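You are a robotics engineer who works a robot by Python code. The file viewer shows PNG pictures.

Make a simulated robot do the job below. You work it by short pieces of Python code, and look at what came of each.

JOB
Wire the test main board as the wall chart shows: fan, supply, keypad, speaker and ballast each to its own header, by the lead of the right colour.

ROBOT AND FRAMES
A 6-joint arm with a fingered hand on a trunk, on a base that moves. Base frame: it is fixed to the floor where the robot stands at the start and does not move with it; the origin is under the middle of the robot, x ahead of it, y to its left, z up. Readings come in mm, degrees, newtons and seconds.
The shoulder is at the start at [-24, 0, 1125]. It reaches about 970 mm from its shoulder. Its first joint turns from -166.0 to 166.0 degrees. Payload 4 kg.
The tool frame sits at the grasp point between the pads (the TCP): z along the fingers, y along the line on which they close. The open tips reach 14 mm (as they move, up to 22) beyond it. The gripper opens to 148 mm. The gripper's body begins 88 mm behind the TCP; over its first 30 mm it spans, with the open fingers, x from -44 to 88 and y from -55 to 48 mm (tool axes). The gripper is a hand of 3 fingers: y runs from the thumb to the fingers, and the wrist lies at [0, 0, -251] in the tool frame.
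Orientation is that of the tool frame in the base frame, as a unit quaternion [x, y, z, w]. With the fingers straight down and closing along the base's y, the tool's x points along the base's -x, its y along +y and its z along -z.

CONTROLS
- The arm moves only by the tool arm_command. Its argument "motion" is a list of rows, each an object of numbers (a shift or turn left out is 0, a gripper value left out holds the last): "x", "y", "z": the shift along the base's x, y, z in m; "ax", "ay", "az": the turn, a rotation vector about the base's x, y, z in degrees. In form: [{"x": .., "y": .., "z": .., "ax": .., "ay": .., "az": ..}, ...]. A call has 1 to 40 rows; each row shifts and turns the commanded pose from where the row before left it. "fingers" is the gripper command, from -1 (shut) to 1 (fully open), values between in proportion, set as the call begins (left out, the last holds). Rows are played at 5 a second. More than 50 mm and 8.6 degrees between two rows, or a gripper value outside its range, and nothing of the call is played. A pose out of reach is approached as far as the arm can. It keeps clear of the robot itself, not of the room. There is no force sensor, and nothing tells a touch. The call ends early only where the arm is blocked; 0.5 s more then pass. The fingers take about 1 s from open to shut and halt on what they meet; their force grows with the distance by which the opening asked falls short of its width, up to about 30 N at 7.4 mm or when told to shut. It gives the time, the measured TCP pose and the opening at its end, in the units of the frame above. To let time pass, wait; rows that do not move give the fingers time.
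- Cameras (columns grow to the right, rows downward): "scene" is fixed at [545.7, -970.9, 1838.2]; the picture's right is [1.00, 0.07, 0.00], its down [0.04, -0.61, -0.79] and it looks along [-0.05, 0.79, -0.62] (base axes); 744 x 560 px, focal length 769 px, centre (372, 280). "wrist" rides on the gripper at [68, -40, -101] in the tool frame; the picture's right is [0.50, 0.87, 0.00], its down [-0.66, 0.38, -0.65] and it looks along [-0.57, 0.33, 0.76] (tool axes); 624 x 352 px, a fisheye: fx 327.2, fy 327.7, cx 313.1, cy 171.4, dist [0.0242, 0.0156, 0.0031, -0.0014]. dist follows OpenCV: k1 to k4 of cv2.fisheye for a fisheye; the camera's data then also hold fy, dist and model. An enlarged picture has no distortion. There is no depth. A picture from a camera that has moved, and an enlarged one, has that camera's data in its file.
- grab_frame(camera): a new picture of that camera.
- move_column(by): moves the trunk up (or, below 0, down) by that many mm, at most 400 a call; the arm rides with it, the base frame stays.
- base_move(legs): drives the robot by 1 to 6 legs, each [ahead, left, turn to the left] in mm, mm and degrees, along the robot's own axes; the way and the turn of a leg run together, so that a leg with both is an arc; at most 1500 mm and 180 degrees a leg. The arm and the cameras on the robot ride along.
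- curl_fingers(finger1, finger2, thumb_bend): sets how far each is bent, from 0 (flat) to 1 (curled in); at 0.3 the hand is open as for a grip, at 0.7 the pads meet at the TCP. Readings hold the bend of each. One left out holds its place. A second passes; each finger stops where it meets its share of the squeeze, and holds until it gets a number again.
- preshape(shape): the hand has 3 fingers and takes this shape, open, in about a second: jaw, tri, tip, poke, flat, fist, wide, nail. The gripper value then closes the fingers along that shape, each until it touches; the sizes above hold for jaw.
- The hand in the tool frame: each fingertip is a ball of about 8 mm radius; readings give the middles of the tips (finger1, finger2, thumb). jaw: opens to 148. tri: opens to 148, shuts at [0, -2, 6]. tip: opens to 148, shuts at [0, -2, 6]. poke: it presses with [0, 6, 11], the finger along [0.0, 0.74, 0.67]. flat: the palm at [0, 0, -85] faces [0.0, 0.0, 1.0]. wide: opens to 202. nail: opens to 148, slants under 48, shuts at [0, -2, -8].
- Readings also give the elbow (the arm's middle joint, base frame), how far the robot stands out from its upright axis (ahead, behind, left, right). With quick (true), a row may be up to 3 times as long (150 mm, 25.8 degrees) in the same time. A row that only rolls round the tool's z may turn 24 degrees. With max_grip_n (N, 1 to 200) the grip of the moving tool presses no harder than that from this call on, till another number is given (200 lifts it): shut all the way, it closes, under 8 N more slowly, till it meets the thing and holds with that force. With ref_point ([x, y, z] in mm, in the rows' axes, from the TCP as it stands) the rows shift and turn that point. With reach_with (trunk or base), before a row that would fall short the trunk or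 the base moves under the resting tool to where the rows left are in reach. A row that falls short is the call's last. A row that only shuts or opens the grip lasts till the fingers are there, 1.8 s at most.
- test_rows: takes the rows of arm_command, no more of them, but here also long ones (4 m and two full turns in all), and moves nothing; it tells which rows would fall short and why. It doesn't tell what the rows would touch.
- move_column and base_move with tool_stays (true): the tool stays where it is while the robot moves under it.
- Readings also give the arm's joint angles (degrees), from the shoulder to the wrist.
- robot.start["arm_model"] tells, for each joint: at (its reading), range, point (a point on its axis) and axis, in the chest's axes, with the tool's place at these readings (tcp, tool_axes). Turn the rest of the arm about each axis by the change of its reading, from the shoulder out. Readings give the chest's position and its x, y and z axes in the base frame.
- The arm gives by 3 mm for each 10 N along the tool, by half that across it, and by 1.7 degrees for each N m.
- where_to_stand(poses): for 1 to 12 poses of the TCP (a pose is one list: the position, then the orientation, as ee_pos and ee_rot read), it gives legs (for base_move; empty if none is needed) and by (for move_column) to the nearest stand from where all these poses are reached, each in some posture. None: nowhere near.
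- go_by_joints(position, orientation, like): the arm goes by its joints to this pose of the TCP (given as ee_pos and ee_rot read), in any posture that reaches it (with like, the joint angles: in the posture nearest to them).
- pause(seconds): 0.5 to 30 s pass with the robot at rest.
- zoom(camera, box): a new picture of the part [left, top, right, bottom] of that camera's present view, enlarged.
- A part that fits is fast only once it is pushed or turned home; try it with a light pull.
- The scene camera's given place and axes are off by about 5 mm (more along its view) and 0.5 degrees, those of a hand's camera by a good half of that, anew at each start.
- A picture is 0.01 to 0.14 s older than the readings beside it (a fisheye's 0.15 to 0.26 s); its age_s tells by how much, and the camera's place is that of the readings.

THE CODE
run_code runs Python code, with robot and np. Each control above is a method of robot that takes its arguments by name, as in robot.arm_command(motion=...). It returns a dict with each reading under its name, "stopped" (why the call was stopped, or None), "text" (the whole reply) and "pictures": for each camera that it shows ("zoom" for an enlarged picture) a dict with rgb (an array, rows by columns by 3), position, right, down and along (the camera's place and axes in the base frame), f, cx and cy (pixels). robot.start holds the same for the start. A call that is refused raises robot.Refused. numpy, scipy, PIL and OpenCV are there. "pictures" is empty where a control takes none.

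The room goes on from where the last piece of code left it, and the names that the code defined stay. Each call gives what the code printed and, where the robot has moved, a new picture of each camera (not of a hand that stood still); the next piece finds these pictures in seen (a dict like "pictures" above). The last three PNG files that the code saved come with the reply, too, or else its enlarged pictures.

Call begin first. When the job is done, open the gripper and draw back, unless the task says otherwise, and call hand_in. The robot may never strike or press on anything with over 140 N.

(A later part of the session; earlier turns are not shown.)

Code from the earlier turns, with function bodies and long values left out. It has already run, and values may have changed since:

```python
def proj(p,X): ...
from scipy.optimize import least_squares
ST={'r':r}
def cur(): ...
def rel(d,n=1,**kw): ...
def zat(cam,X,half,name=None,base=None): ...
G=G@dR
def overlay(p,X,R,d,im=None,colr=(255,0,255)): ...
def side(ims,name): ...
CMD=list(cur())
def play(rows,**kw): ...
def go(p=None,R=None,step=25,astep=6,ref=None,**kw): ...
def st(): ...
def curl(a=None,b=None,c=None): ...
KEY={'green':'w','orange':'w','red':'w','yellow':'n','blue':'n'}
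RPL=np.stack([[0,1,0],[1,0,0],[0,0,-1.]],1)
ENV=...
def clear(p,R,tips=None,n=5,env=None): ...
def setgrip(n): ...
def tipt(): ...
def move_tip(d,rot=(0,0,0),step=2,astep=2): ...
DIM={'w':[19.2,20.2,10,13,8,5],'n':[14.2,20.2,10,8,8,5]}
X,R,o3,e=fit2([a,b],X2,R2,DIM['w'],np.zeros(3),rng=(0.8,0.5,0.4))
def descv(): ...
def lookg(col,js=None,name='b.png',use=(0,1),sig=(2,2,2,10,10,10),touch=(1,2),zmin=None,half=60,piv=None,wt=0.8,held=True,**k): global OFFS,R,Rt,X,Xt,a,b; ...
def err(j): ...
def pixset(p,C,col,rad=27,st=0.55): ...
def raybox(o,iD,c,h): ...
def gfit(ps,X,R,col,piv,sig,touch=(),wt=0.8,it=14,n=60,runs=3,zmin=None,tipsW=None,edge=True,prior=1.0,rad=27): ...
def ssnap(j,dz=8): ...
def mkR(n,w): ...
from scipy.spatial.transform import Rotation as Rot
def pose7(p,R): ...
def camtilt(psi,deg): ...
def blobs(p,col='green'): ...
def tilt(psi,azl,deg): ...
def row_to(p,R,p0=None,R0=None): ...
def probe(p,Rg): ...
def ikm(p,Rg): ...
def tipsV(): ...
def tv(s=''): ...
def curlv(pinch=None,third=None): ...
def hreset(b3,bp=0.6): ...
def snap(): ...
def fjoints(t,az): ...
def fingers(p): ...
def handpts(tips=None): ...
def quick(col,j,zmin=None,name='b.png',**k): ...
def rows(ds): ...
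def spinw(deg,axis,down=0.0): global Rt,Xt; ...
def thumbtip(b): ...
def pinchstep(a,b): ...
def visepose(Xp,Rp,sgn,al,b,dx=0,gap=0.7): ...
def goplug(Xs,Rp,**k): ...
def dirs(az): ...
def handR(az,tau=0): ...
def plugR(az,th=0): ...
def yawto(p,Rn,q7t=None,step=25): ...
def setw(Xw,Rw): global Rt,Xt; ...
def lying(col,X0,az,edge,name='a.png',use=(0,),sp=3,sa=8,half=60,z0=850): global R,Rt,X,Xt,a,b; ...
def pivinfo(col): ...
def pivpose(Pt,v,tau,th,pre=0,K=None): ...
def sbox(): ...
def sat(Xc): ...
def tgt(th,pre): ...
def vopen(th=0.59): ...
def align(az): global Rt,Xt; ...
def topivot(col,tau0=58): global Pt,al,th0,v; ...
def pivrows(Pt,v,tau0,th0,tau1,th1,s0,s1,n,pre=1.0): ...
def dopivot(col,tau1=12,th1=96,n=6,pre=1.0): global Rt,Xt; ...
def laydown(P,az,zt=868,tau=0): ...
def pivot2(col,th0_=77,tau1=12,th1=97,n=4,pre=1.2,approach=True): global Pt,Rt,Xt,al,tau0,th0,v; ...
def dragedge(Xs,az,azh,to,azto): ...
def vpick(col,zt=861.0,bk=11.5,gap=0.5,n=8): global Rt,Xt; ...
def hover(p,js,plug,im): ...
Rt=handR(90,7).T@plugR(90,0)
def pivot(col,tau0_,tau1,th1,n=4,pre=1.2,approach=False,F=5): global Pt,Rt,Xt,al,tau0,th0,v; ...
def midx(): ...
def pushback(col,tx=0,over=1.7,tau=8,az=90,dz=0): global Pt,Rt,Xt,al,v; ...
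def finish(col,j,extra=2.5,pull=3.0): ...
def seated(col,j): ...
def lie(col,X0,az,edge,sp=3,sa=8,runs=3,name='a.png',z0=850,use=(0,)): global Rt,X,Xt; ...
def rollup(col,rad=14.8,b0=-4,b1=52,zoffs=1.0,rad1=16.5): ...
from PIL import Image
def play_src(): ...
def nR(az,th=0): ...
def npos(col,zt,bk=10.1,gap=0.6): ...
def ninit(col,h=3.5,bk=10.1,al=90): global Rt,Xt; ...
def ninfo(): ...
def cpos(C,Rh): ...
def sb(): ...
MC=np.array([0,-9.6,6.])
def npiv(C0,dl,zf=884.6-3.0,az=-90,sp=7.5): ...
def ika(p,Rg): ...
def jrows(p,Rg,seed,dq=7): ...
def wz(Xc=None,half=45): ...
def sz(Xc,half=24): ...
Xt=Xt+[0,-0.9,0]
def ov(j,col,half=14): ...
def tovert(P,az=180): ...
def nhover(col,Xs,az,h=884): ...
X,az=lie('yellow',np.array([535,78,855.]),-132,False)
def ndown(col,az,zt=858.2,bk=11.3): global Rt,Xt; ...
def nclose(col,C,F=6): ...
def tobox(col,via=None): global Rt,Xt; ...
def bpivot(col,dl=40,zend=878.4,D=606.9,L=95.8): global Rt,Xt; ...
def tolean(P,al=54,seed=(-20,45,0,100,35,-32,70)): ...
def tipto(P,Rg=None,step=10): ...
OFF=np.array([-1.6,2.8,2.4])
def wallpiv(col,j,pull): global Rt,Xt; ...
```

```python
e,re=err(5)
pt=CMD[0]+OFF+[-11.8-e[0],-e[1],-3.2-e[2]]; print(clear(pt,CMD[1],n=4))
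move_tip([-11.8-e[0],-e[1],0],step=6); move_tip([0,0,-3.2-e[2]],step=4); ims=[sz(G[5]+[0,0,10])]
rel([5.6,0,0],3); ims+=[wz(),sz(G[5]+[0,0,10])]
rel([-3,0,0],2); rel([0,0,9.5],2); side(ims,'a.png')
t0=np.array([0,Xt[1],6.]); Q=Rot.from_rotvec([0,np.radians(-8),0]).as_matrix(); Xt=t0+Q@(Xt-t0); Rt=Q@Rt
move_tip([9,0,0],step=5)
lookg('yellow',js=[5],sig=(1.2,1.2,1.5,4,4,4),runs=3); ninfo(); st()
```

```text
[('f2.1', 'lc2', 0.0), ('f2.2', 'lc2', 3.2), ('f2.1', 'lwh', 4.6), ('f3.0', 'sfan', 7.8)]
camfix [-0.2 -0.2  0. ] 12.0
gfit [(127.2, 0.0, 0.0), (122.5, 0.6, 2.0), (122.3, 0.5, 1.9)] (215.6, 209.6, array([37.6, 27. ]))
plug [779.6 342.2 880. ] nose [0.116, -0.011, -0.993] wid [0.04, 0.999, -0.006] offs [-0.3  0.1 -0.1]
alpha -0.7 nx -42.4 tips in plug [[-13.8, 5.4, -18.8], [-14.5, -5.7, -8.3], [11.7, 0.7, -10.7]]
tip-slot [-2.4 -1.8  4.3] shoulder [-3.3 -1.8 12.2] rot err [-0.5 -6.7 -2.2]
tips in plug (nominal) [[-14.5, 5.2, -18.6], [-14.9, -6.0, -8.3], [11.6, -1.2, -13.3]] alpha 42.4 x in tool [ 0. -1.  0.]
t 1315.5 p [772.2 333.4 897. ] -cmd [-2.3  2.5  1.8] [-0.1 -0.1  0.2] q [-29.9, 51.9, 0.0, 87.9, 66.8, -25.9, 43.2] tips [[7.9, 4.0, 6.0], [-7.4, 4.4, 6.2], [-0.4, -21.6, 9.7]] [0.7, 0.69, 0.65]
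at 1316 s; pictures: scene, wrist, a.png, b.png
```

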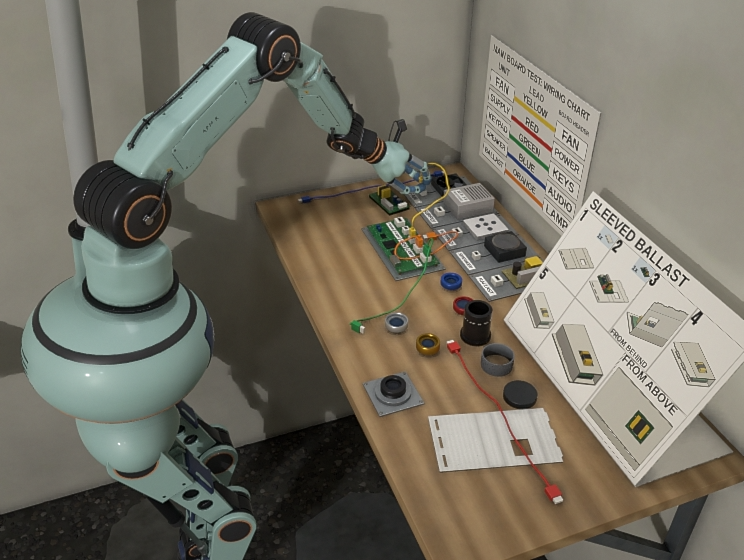

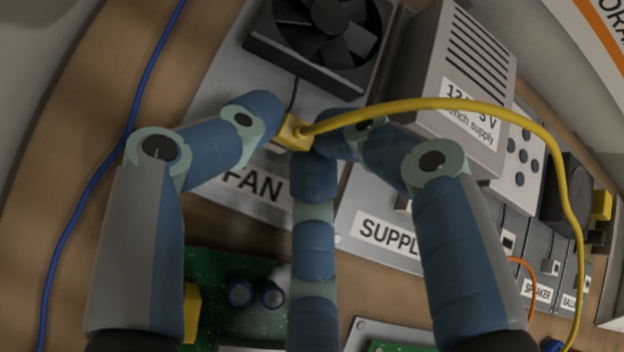

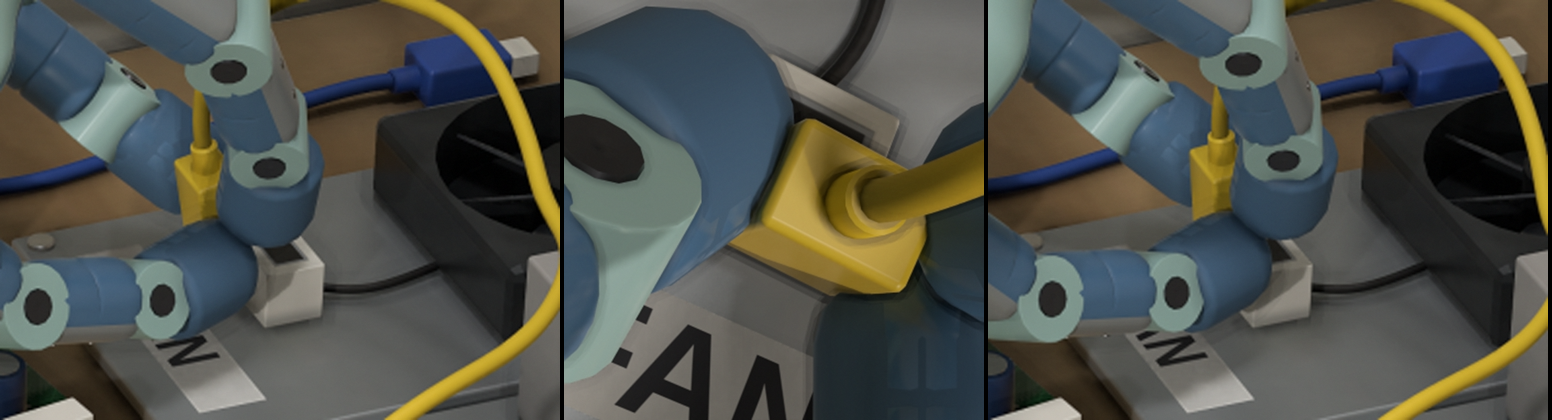

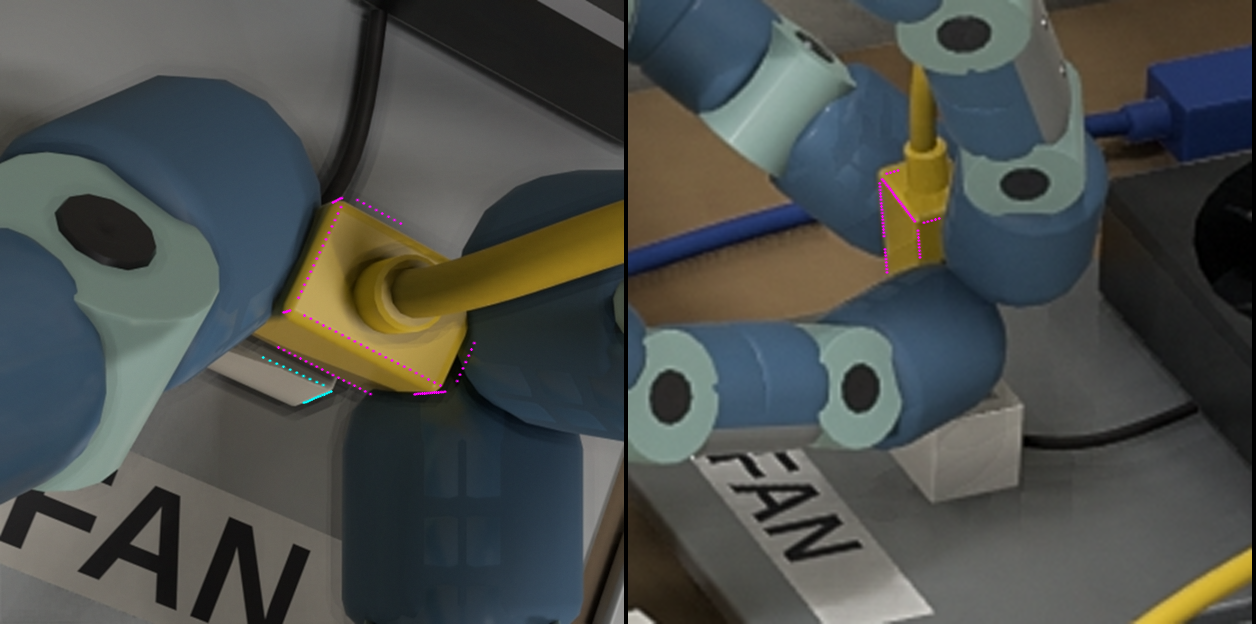

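```python
e,re=err(5)
move_tip([11-e[0],-e[1],6-e[2]],rot=-re*np.array([0.5,0.9,0.5]),step=4)
setgrip(20); r=curl(0.70,0.70,0.75); print(r['fingertips'],r['bend']); Xt=Xt+[0,0.5,0]
lookg('yellow',js=[5],sig=(1.5,1.2,1.5,4,4,4),runs=4); ninfo(); st()
```

```text
[[7.0, 5.4, 5.5], [-7.8, 5.6, 7.1], [0.3, -16.8, 7.4]] [0.69, 0.69, 0.67]
camfix [ 0.1 -0.7 -0.1] 84.6
gfit [(118.8, 0.0, 0.0), (115.8, 0.2, 1.0), (113.4, 0.8, 3.3), (112.2, 0.5, 3.9)] (227.0, 221.9, array([31.3, 21.2]))
plug [794.9 341.1 884. ] nose [0.124, -0.005, -0.992] wid [-0.008, 1.0, -0.006] offs [-0.1  0.1 -0. ]
alpha -0.6 nx -35.8 tips in plug [[-12.4, 4.9, -16.0], [-12.7, -6.1, -6.0], [9.8, 0.3, -10.7]]
tip-slot [13.  -2.9  8.3] shoulder [12.  -2.8 16.2] rot err [-0.3 -7.1  0.5]
tips in plug (nominal) [[-11.7, 5.7, -15.9], [-11.8, -6.6, -7.0], [9.7, -0.5, -11.3]] alpha 35.8 x in tool [ 0. -1.  0.]
t 1318.6 p [789.4 335.  899.6] -cmd [-1.4  2.5  2. ] [-0.3  0.1  0.4] q [-28.1, 52.5, 0.0, 80.9, 93.0, -19.5, 14.9] tips [[7.0, 5.4, 5.5], [-7.8, 5.6, 7.1], [0.3, -16.8, 7.4]] [0.69, 0.69, 0.67]
at 1319 s; pictures: scene, wrist, b.png
```

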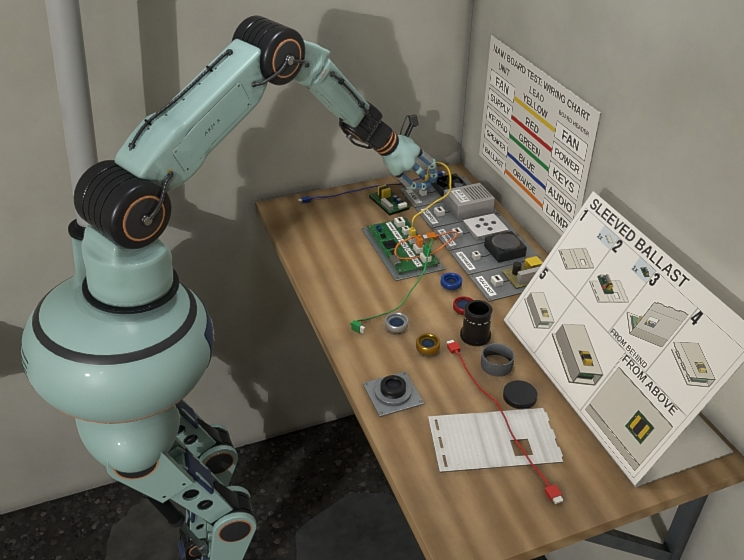

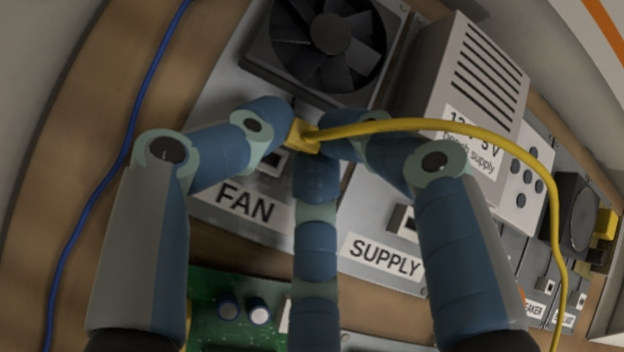

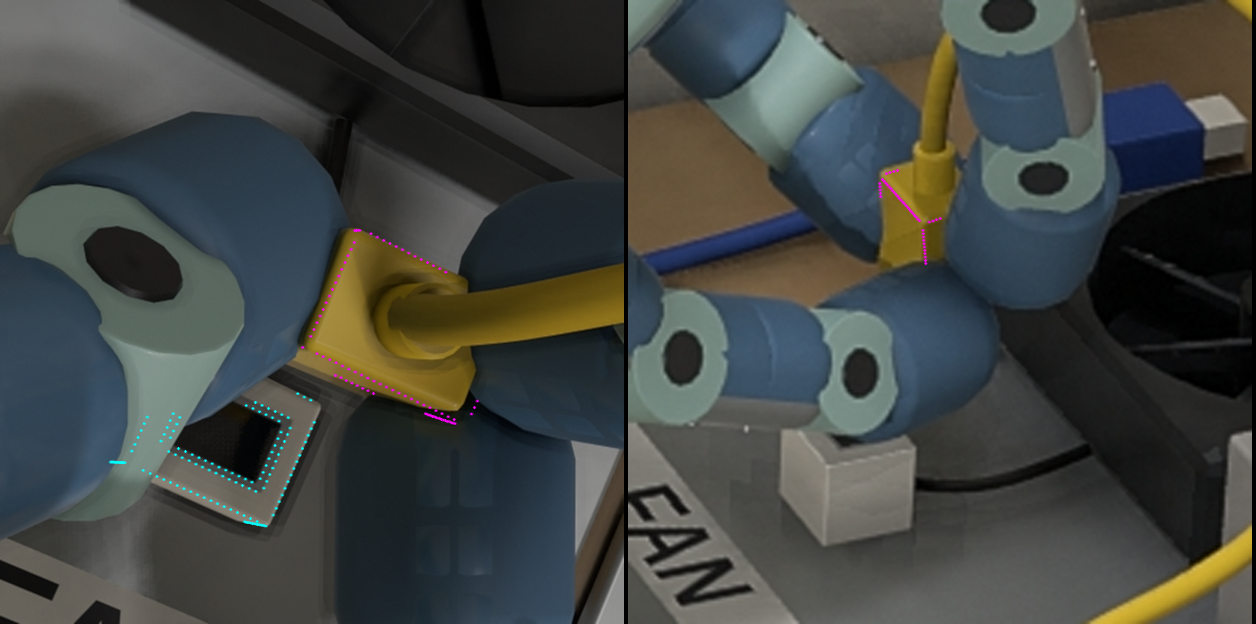

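```python
def bright(z,g=0.6): return (255*(z['rgb']/255.)**g).astype(np.uint8)
zw=zat('wrist',X+[0,0,8],38); zs=zat('scene',X+[0,0,8],20)
Image.fromarray(bright(zw)).save('a.png')
u,v=proj(zs,X+[0,0,12])[0].astype(int); cs=(u-70,v-80); print(cs)
Image.fromarray(bright(zs,0.8)[cs[1]:cs[1]+160,cs[0]:cs[0]+140]).resize((700,800),Image.BICUBIC).save('b.png')
```

```text
(np.int64(311), np.int64(183))
at 1319 s; pictures: a.png, b.png
```

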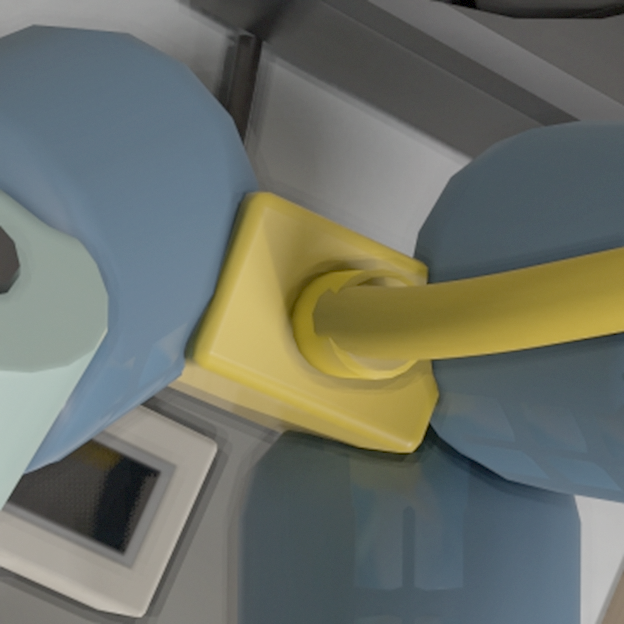

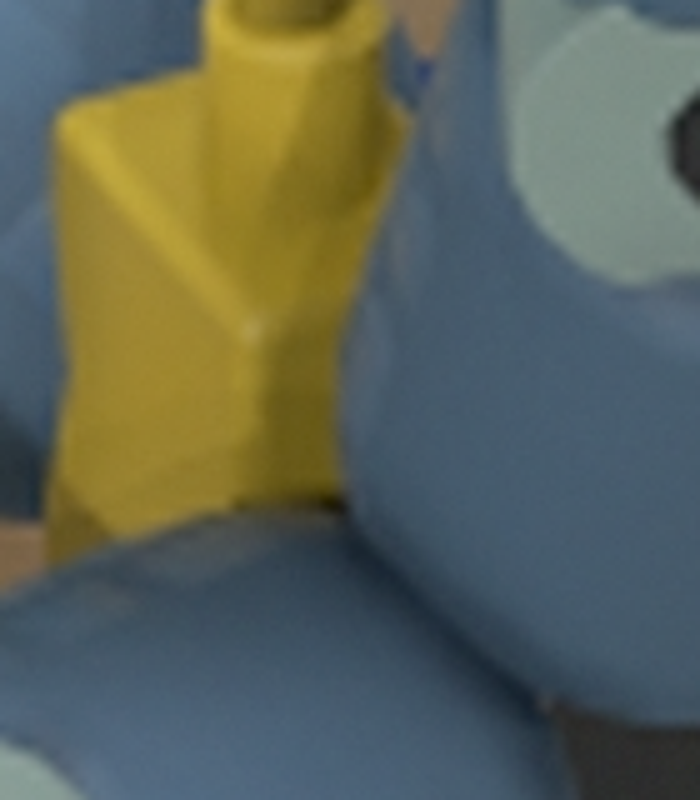

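```python
def lfit(obs,hobs,X0,R0,j,col):
    """obs: (pic, P1,P2 in plug frame, [uv..]); hobs: (pic,P1,P2 relative to slot centre,[uv..]); the wrist camera may shift"""
    def ld(p,A,B,uvs,t):
        a_,b_=proj(p,A-t)[0],proj(p,B-t)[0]; d=(b_-a_)/np.linalg.norm(b_-a_); sc=p['f']/((A-p['position'])@p['along'])
        return [((np.array(u)-a_)@[-d[1],d[0]])/sc for u in uvs]
    def f(v):
        X2=X0+v[:3]; R2=Rot.from_rotvec(np.radians(v[3:6])).as_matrix()@R0; r_=[]
        for p,A,B,uvs in obs:
            w=p['position'][2]<1500; r_+=[x/(0.15 if w else 0.25) for x in ld(p,X2+R2@A,X2+R2@B,uvs,v[6:9] if w else v[9:12])]
        for p,A,B,uvs in hobs:
            w=p['position'][2]<1500; r_+=[x/(0.15 if w else 0.25) for x in ld(p,G[j]+A,G[j]+B,uvs,v[6:9] if w else v[9:12])]
        return np.r_[r_,v[:3]/4,v[3:6]/10,v[6:9]/1.3,v[9:12]/0.4]
    s=least_squares(f,np.zeros(12)); v=s.x; X2=X0+v[:3]; R2=Rot.from_rotvec(np.radians(v[3:6])).as_matrix()@R0
    cov=np.linalg.inv(s.jac.T@s.jac); print('res',s.fun[:-12].round(1),'cam',v[6:].round(1),'sd',np.sqrt(np.diag(cov))[:6].round(1))
    print('tip-slot',X2+8*R2[:,2]-G[j],'rot',np.degrees(Rot.from_matrix(R2@RPL.T).as_rotvec())); return X2,R2,v[6:9]
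hx,hy,hz=7.1-.2,5-.2,20.2-.2
S=lambda u,v:(cs[0]+u/5,cs[1]+v/5)
A=np.array
obs=[(zw,A([hx,hy+.15,-hz]),A([-hx,hy+.15,-hz]),[(275,195),(420,260)]),
(zw,A([hx,hy,-hz]),A([hx,-hy,-hz]),[(245,210),(197,350)]),
(zw,A([hx,-hy,-hz]),A([-hx,-hy,-hz]),[(208,364),(398,447)]),
(zw,A([hx,-5,-0.5]),A([-hx,-5,-0.5]),[(176,386),(274,430)]),
(zw,A([-7.1,hy,-hz]),A([-7.1,-hy,-hz]),[(436,402),(421,440)]),
(zs,A([hx,-5,-hz]),A([hx,-5,0]),[S(56,150),S(46,545)]),
(zs,A([hx,-hy,-hz]),A([-hx,-hy,-hz]),[S(80,140),S(240,315)]),
(zs,A([-hx,-hy,-hz]),A([-hx,-hy,0]),[S(256,345),S(250,495)]),
(zs,A([hx,-hy,-20.2]),A([hx,hy,-20.2]),[S(80,100),S(195,71)])]
hobs=[(zw,A([3.2,-4.7,0]),A([-3.2,-4.7,0]),[(157,478),(128,548)]),(zw,A([-3.2,-4.7,0]),A([-3.2,4.7,0]),[(115,550),(20,508)]),(zw,A([3.2,-4.7,0]),A([3.2,4.7,0]),[(152,467),(105,446)]),
(zw,A([6.4,-7.4,-.4]),A([-6.4,-7.4,-.4]),[(212,458),(149,605)]),(zw,A([6.4,-7.4,-.4]),A([6.4,7.4,-.4]),[(208,439),(150,410)])]
X2,R2,tc=lfit(obs,hobs,X,R,5,'yellow')
```

```text
res [ 0.9 -0.4  0.8 -1.9 -0.1 -0.3 -0.3  0.3  0.6  0.5 -0.9 -0.7 -0.1 -0.7  0.9  1.2 -0.1  0.3  1.5  0.7  0.6  0.1 -0.9 -1.4 -0.7 -1.4  0.6  1.1] cam [-0.  -0.3  1.5 -0.1 -0.1 -0.2] sd [0.1 0.5 0.4 1.4 0.4 0.6]
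tip-slot [11.9 -0.5  7.4] rot [ 3.4 -3.6  2.9]
at 1319 s; pictures: none, as the robot has not moved
```

```python
pz=zw; Xt=(X2-tc-zw['tool'][0])@zw['tool'][1]; Rt=zw['tool'][1].T@R2
def ov(j,col,half=14,n=130):
    z=zat('scene',G[j]+[0,0,14],half); im=overlay(z,G[j],RPL,DIM[KEY[col]]); u,v=proj(z,G[j]+[0,0,14])[0].astype(int)
    c=np.array(im)[max(v-n,0):v+n,max(u-n,0):u+n]; return np.array(Image.fromarray(c).resize((420,420),Image.BICUBIC))
move_tip([-12.1,1.2,0],rot=(-1,3.5,-2.5),step=4); rel([0,0,-6.0],2); ims=[wz(G[5]+[0,0,10],40)]; i2=[ov(5,'yellow')]; print(cur()[0]-CMD[0])
for k in range(2):
    rel([0,0,-2.2]); ims+=[wz(G[5]+[0,0,10],40)]; i2+=[ov(5,'yellow')]; print(cur()[0]-CMD[0])
side(ims,'a.png'); side(i2,'b.png'); st()
```

```text
[-1.   2.9  3.3]
[-1.5  2.1  3.6]
[-2.2  2.7  5.4]
t 1322.5 p [777.7 337.1 893.1] -cmd [-2.2  2.7  5.4] [0.  0.2 0.3] q [-29.1, 53.4, 0.0, 78.7, 107.8, -22.3, 2.6] tips [[7.2, 4.9, 6.3], [-8.3, 5.2, 5.3], [-0.6, -19.0, 7.7]] [0.7, 0.69, 0.66]
at 1322 s; pictures: scene, wrist, a.png, b.png
```

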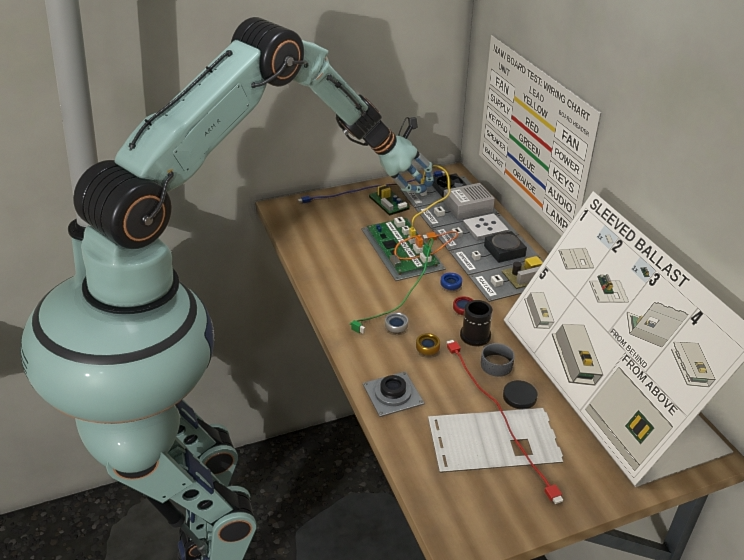

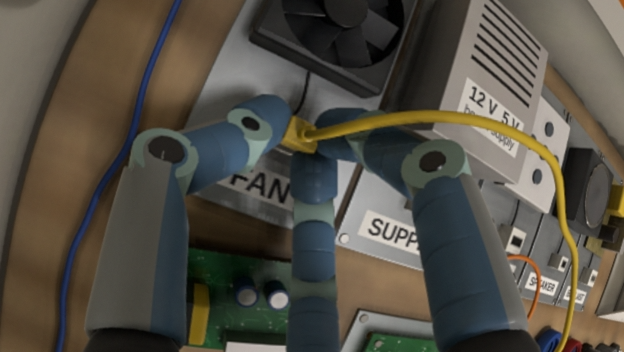

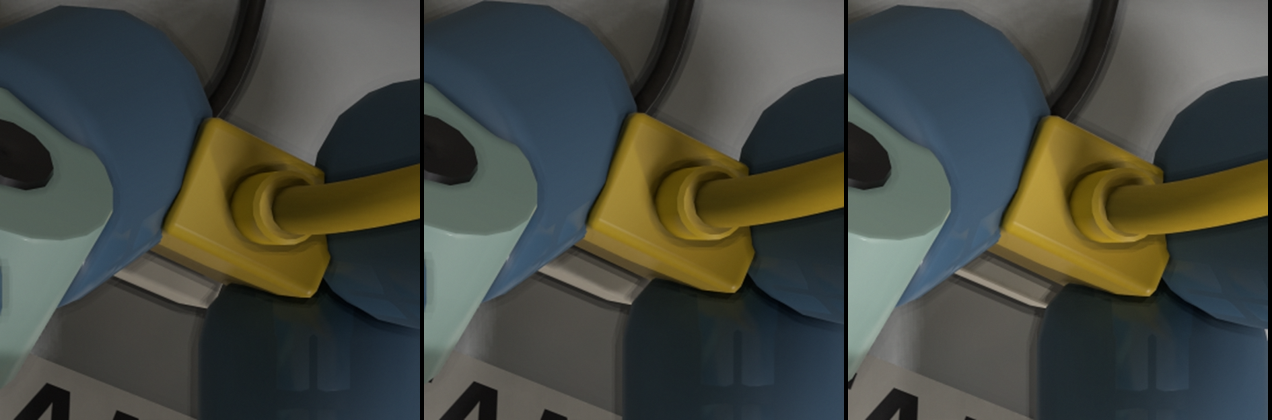

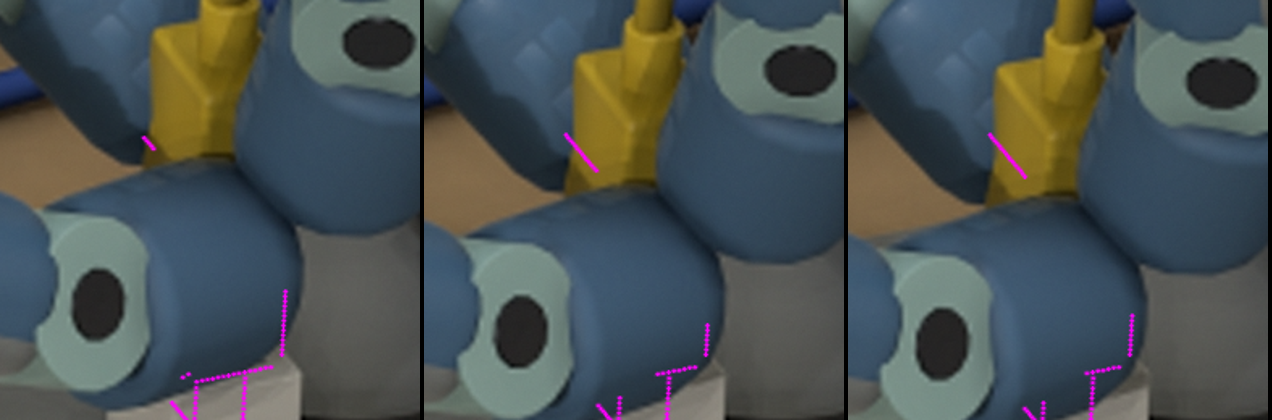

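```python
Xn=CMD[0]+OFF+CMD[1]@Xt
zw=zat('wrist',Xn+[0,0,8],45); zs=zat('scene',Xn+[0,0,4],20)
Image.fromarray(bright(zw)).save('a.png')
u,v=proj(zs,G[5]+[0,0,12])[0].astype(int); cs=(u-90,v-120); print(cs)
Image.fromarray(bright(zs,0.8)[cs[1]:cs[1]+260,cs[0]:cs[0]+200]).resize((800,1040),Image.BICUBIC).save('b.png')
```

```text
(np.int64(285), np.int64(145))
at 1322 s; pictures: a.png, b.png
```

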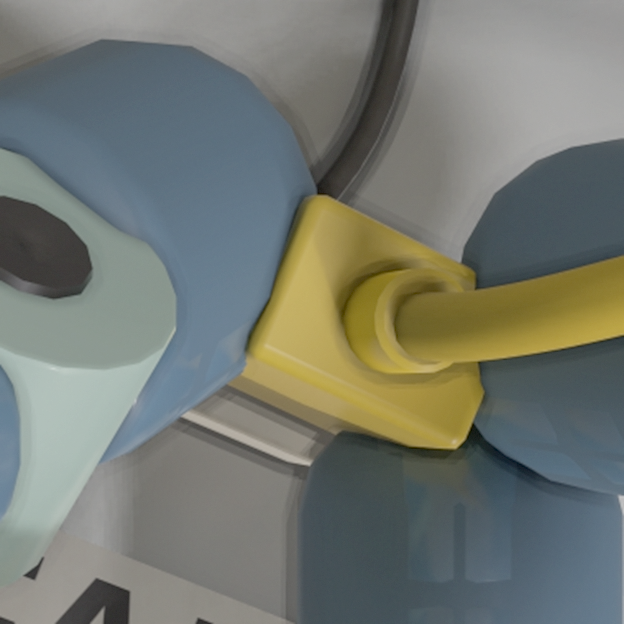

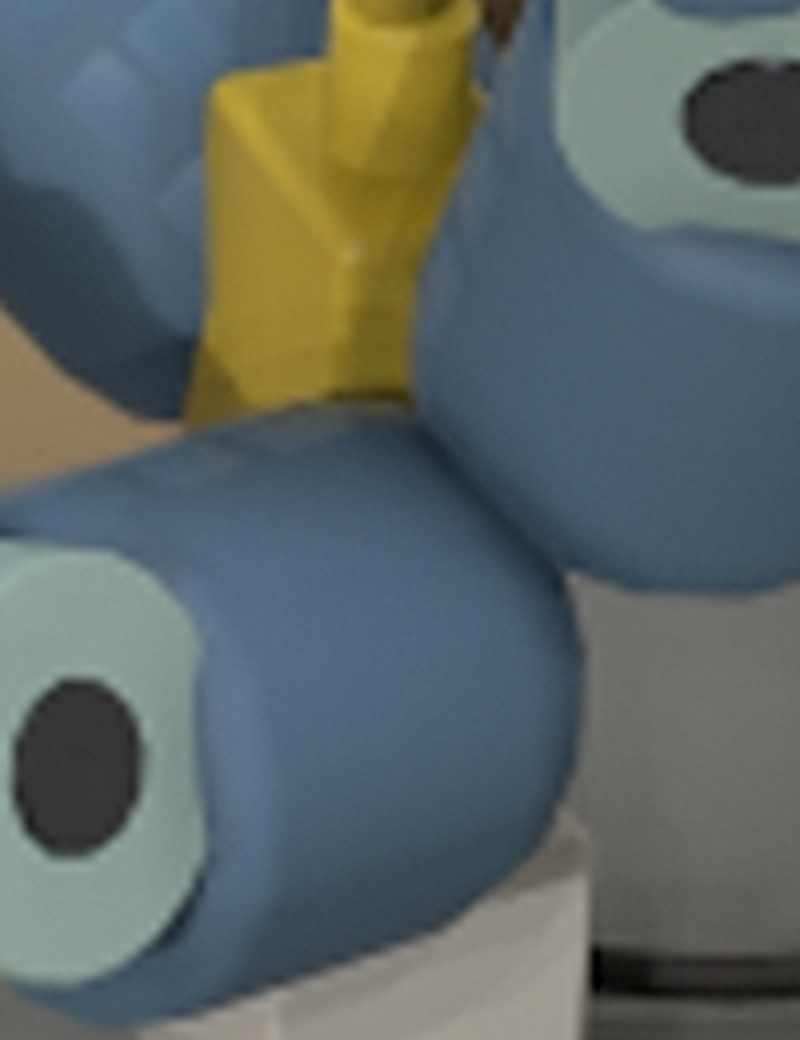

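```python
S=lambda u,v:(cs[0]+u/4,cs[1]+v/4)
obs=[(zw,A([hx,hy+.15,-hz]),A([-hx,hy+.15,-hz]),[(333,199),(468,265)]),
(zw,A([hx,hy,-hz]),A([hx,-hy,-hz]),[(302,210),(252,345)]),
(zw,A([hx,-hy,-hz]),A([-hx,-hy,-hz]),[(262,360),(440,443)]),
(zw,A([hx,-5,-0.5]),A([-hx,-5,-0.5]),[(232,385),(330,432)]),
(zw,A([-7.1,hy,-hz]),A([-7.1,-hy,-hz]),[(482,398),(465,436)]),
(zs,A([hx,-5,-hz]),A([hx,-5,0]),[S(208,120),S(188,415)]),
(zs,A([hx,-hy,-hz]),A([-hx,-hy,-hz]),[S(228,105),S(340,240)]),
(zs,A([-hx,-hy,-hz]),A([-hx,-hy,0]),[S(350,268),S(340,390)]),
(zs,A([hx,-hy,-20.2]),A([hx,hy,-20.2]),[S(228,76),S(322,58)])]
hobs=[(zw,A([-6.4,-7.4,-.4]),A([-6.4,7.4,-.4]),[(200,412),(305,458)]),(zs,A([6.4,-7.4,-.4]),A([6.4,-7.4,-12]),[S(590,880),S(585,1030)]),(zs,A([-6.3,-7.3,-.4]),A([-6.3,-7.3,-12]),[S(278,1000),S(277,1035)]),(zs,A([6.4,-7.4,-.2]),A([6.4,7.4,-.2]),[S(566,805),S(588,835)])]
X3,R3,tc=lfit(obs,hobs,Xn,CMD[1]@Rt,5,'yellow')
```

```text
res [-0.2 -0.8  0.8 -1.8  0.5  0.4 -0.3  0.5  0.3  0.7 -0.5 -0.8  0.3 -0.7  0.6  0.7  0.2 -0.1  0.4 -0.3 -0.1 -0.7  0.  -0.1 -0.2 -0.6] cam [ 0.8 -0.5  0.6 -0.3  0.3  0.2] sd [0.2 0.6 0.4 1.6 0.4 0.6]
tip-slot [ 0.4  1.4 -1.9] rot [ 1.3  0.7 -1.2]
at 1322 s; pictures: none, as the robot has not moved
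```

```python
ims=[];i2=[]
for k in range(4):
    rel([-0.3 if k<2 else 0,-0.4 if k==0 else 0,-2.0]); ims+=[wz(G[5]+[0,0,10],40)]; i2+=[ov(5,'yellow')]; print(cur()[0]-CMD[0],ST['r']['fingertips'])
side(ims,'a.png'); side(i2,'b.png')
```

```text
[-1.9  2.5  5.1] [[7.2, 4.3, 5.9], [-7.7, 3.6, 5.9], [-0.6, -19.0, 7.7]]
[-2.6  2.5  4.9] [[7.2, 4.3, 5.9], [-7.4, 4.0, 5.5], [-0.6, -19.0, 7.7]]
[-2.5  3.1  7.1] [[8.3, 8.1, 5.4], [-7.6, 8.5, 6.9], [0.2, -15.4, 6.7]]
[-3.   2.1  7.9] [[7.6, 3.7, 8.3], [-6.8, 5.0, 6.2], [-0.4, -16.6, 7.2]]
at 1325 s; pictures: scene, wrist, a.png, b.png
```

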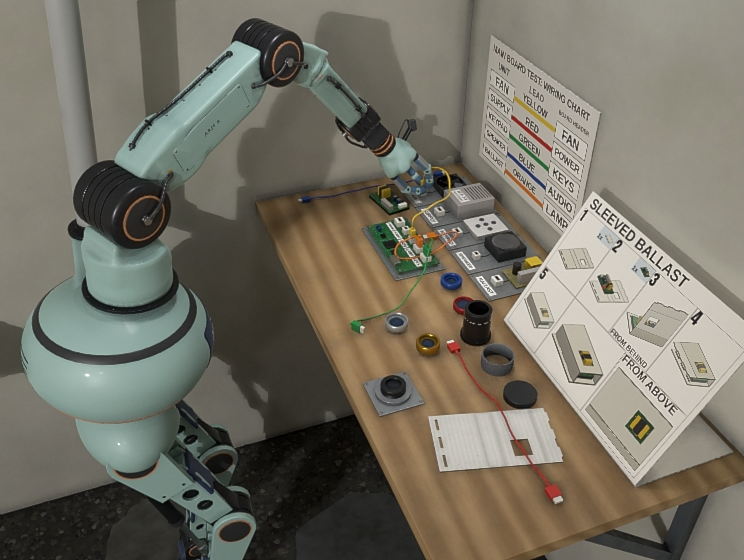

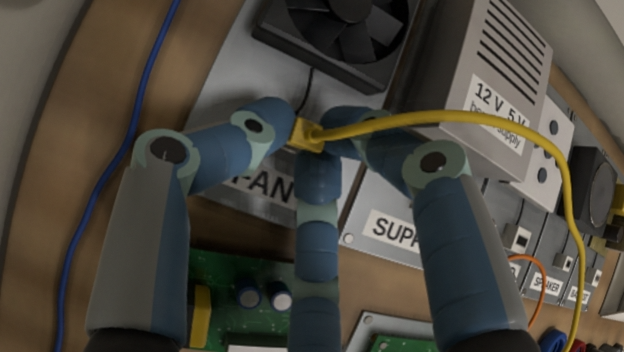

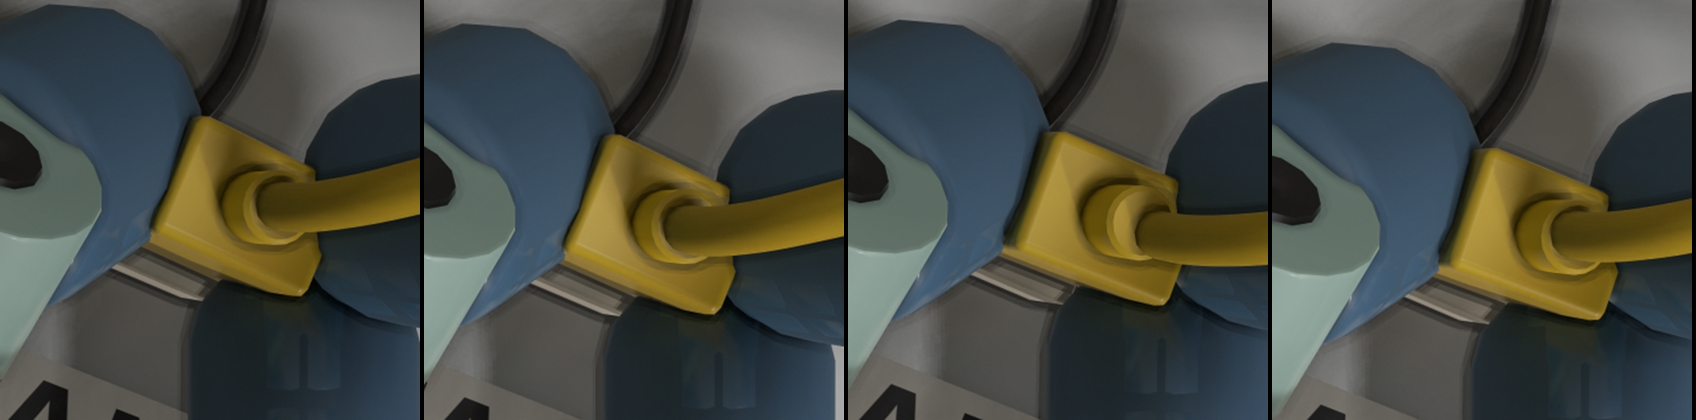

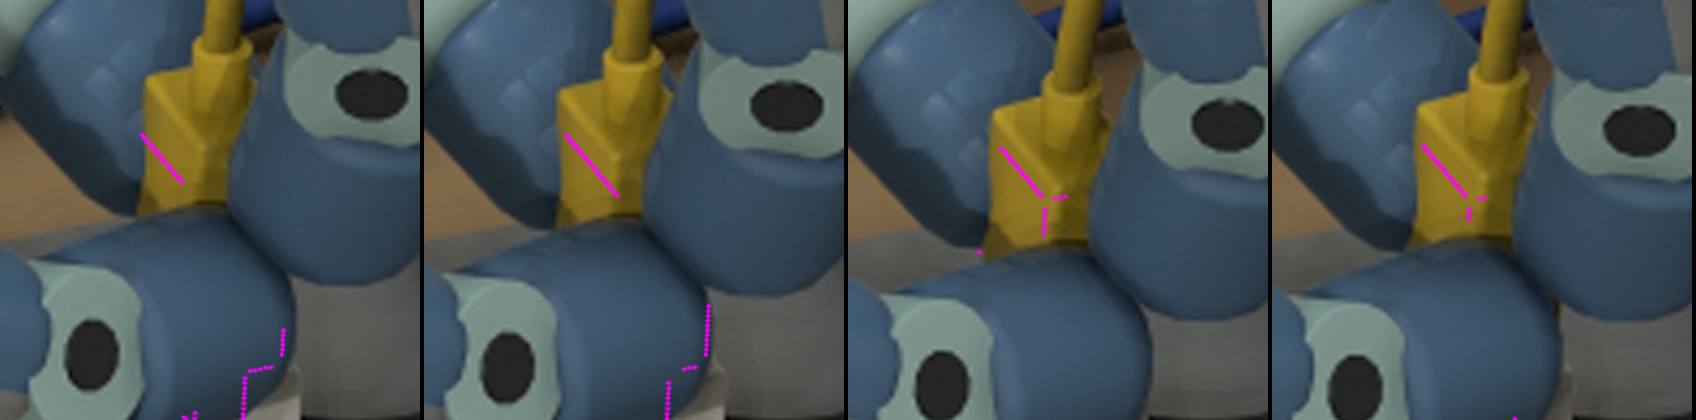

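```python
ims=[];i2=[]
for k in range(2):
    rel([0,0,-1.8]); ims+=[wz(G[5]+[0,0,10],40)]; i2+=[ov(5,'yellow')]; print(cur()[0]-CMD[0],ST['r']['fingertips'])
side(ims,'a.png'); side(i2+[sz([750,330,875],30)],'b.png')
```

```text
[-2.5  3.2  8.5] [[10.0, 5.0, 7.8], [-6.8, 5.0, 6.2], [-0.3, -17.3, 8.2]]
[-2.6  3.1  7.4] [[8.5, 5.8, 8.0], [-7.0, 6.0, 5.5], [0.6, -16.9, 6.5]]
at 1326 s; pictures: scene, wrist, a.png, b.png
```

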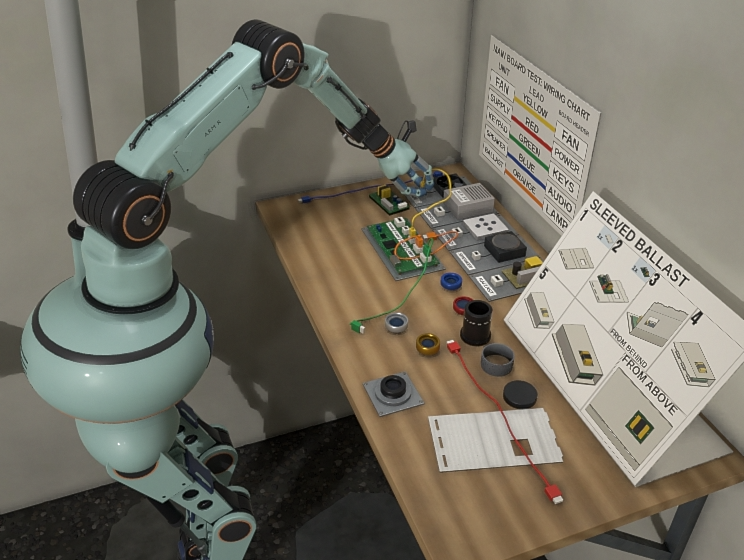

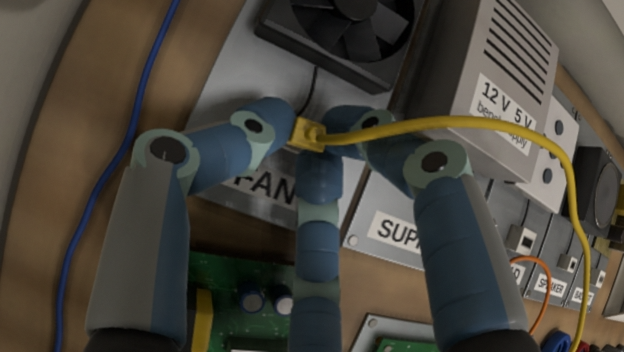

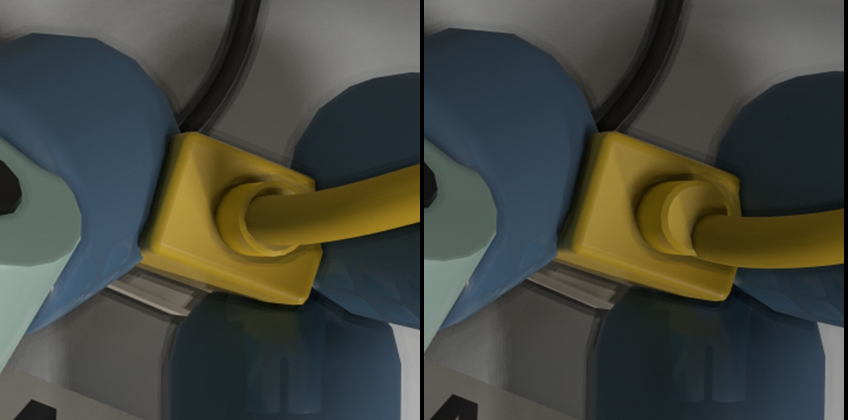

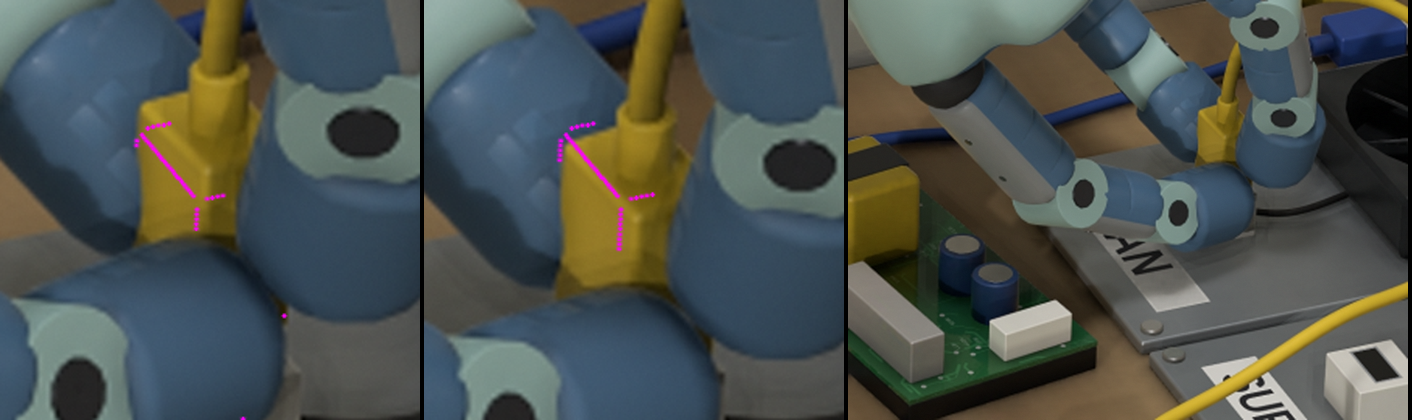

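```python
ims=[];i2=[]
go(CMD[0]+CMD[1]@MC+[0,1.3,0],Rot.from_rotvec([0,0,np.radians(-5)]).as_matrix()@CMD[1],ref=MC,astep=2.5); ims+=[wz(G[5]+[0,0,10],40)]; i2+=[ov(5,'yellow')]; print(cur()[0]-CMD[0])
for dz in (-1.0,5.0,2.5):
    rel([0,0,dz],2 if abs(dz)>3 else 1); ims+=[wz(G[5]+[0,0,10],40)]; i2+=[ov(5,'yellow')]; print(cur()[0]-CMD[0],ST['r']['fingertips'])
side(ims,'a.png'); side(i2,'b.png')
```

```text
[-2.3  2.3  6.7]
[-2.7  4.7  7.3] [[9.0, 8.0, 8.1], [-6.9, 7.2, 7.8], [-0.1, -14.9, 7.0]]
[-3.8  1.3  3.6] [[8.3, 6.1, 7.2], [-7.3, 4.4, 6.6], [0.5, -16.8, 6.0]]
[-2.4  1.2  1.1] [[8.3, 6.1, 7.2], [-8.1, 4.8, 7.7], [0.1, -17.2, 7.7]]
at 1329 s; pictures: scene, wrist, a.png, b.png
```

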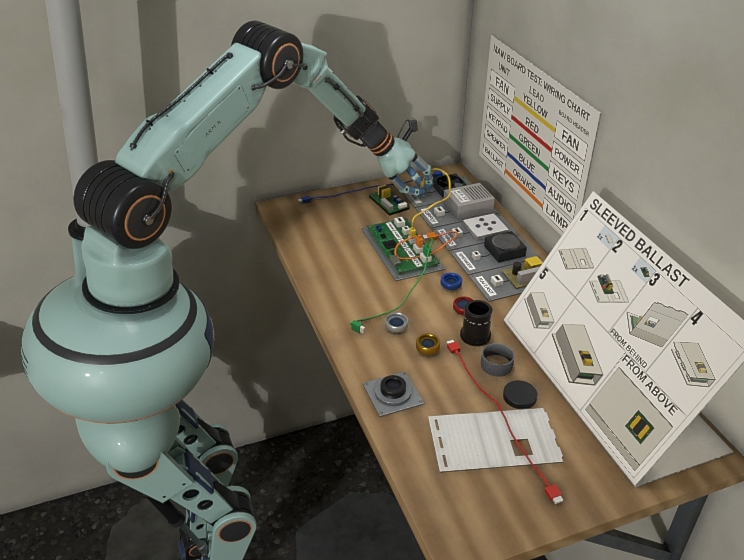

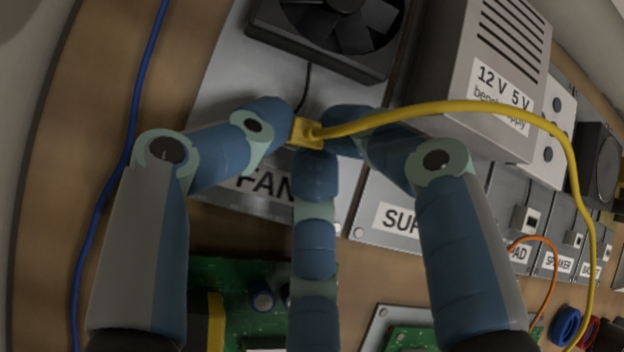

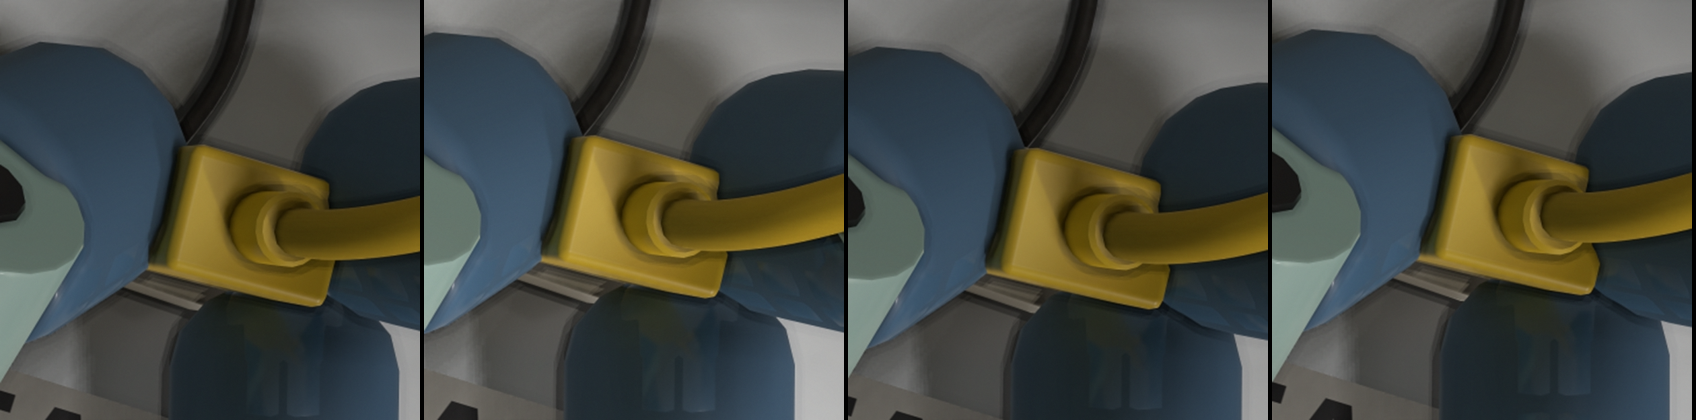

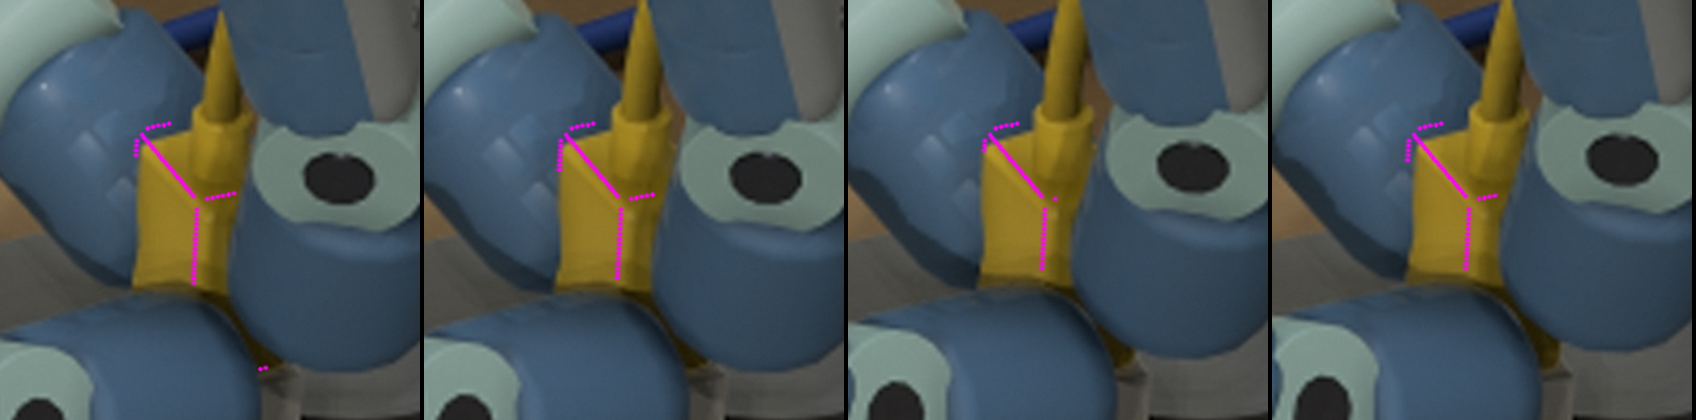

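```python
def release(col,j,dl=0.0):
    ims=[]; rel([0,dl,-3.5],2); ims+=[ov(j,col)]
    r=curl(0.67,0.67,0.59 if KEY[col]=='n' else 0.565); print(r['fingertips'],r['bend']); ims+=[ov(j,col)]
    rel([0,-1.0,1.5]); go(CMD[0]-CMD[1][:,2]*14+[0,0,8],None,step=4); go(CMD[0]-CMD[1][:,2]*16+[0,0,20],None,step=8); ims+=[ov(j,col)]
    side(ims,'a.png'); setw(G[j]+[0,0,0.3],RPL); lookg(col,js=[j],sig=(1,1,1,4,4,4),runs=3,held=False)
    hw=DIM[KEY[col]][0]/2; ENV['p%d'%j]=(G[j][0]-5,G[j][0]+5,G[j][1]-hw,G[j][1]+hw,G[j][2]+21)
release('yellow',5,1.6)
```

```text
[[10.2, 8.3, 6.9], [-5.3, 6.5, 7.8], [-0.3, -31.1, 7.4]] [0.67, 0.7, 0.58]
camfix [-0.   1.   0.1] 30.5
gfit [(287.9, 0.0, 0.0), (286.6, 0.2, 1.1), (283.9, 0.5, 1.7)] (501.7, 488.5, array([66. , 75.9]))
plug [782.9 343.9 867.4] nose [0.004, -0.07, -0.998] wid [-0.078, 0.994, -0.07] offs [0.5 0.  0.3]
alpha -4.1 nx -38.6 tips in plug [[-16.1, -14.7, -69.8], [-12.1, -31.1, -56.0], [20.8, -17.3, -64.3]]
tip-slot [ 0.  -0.6 -8.4] shoulder [-0.  -0.  -0.4] rot err [-4.  -0.1  4.5]
at 1335 s; pictures: scene, wrist, a.png, b.png
```

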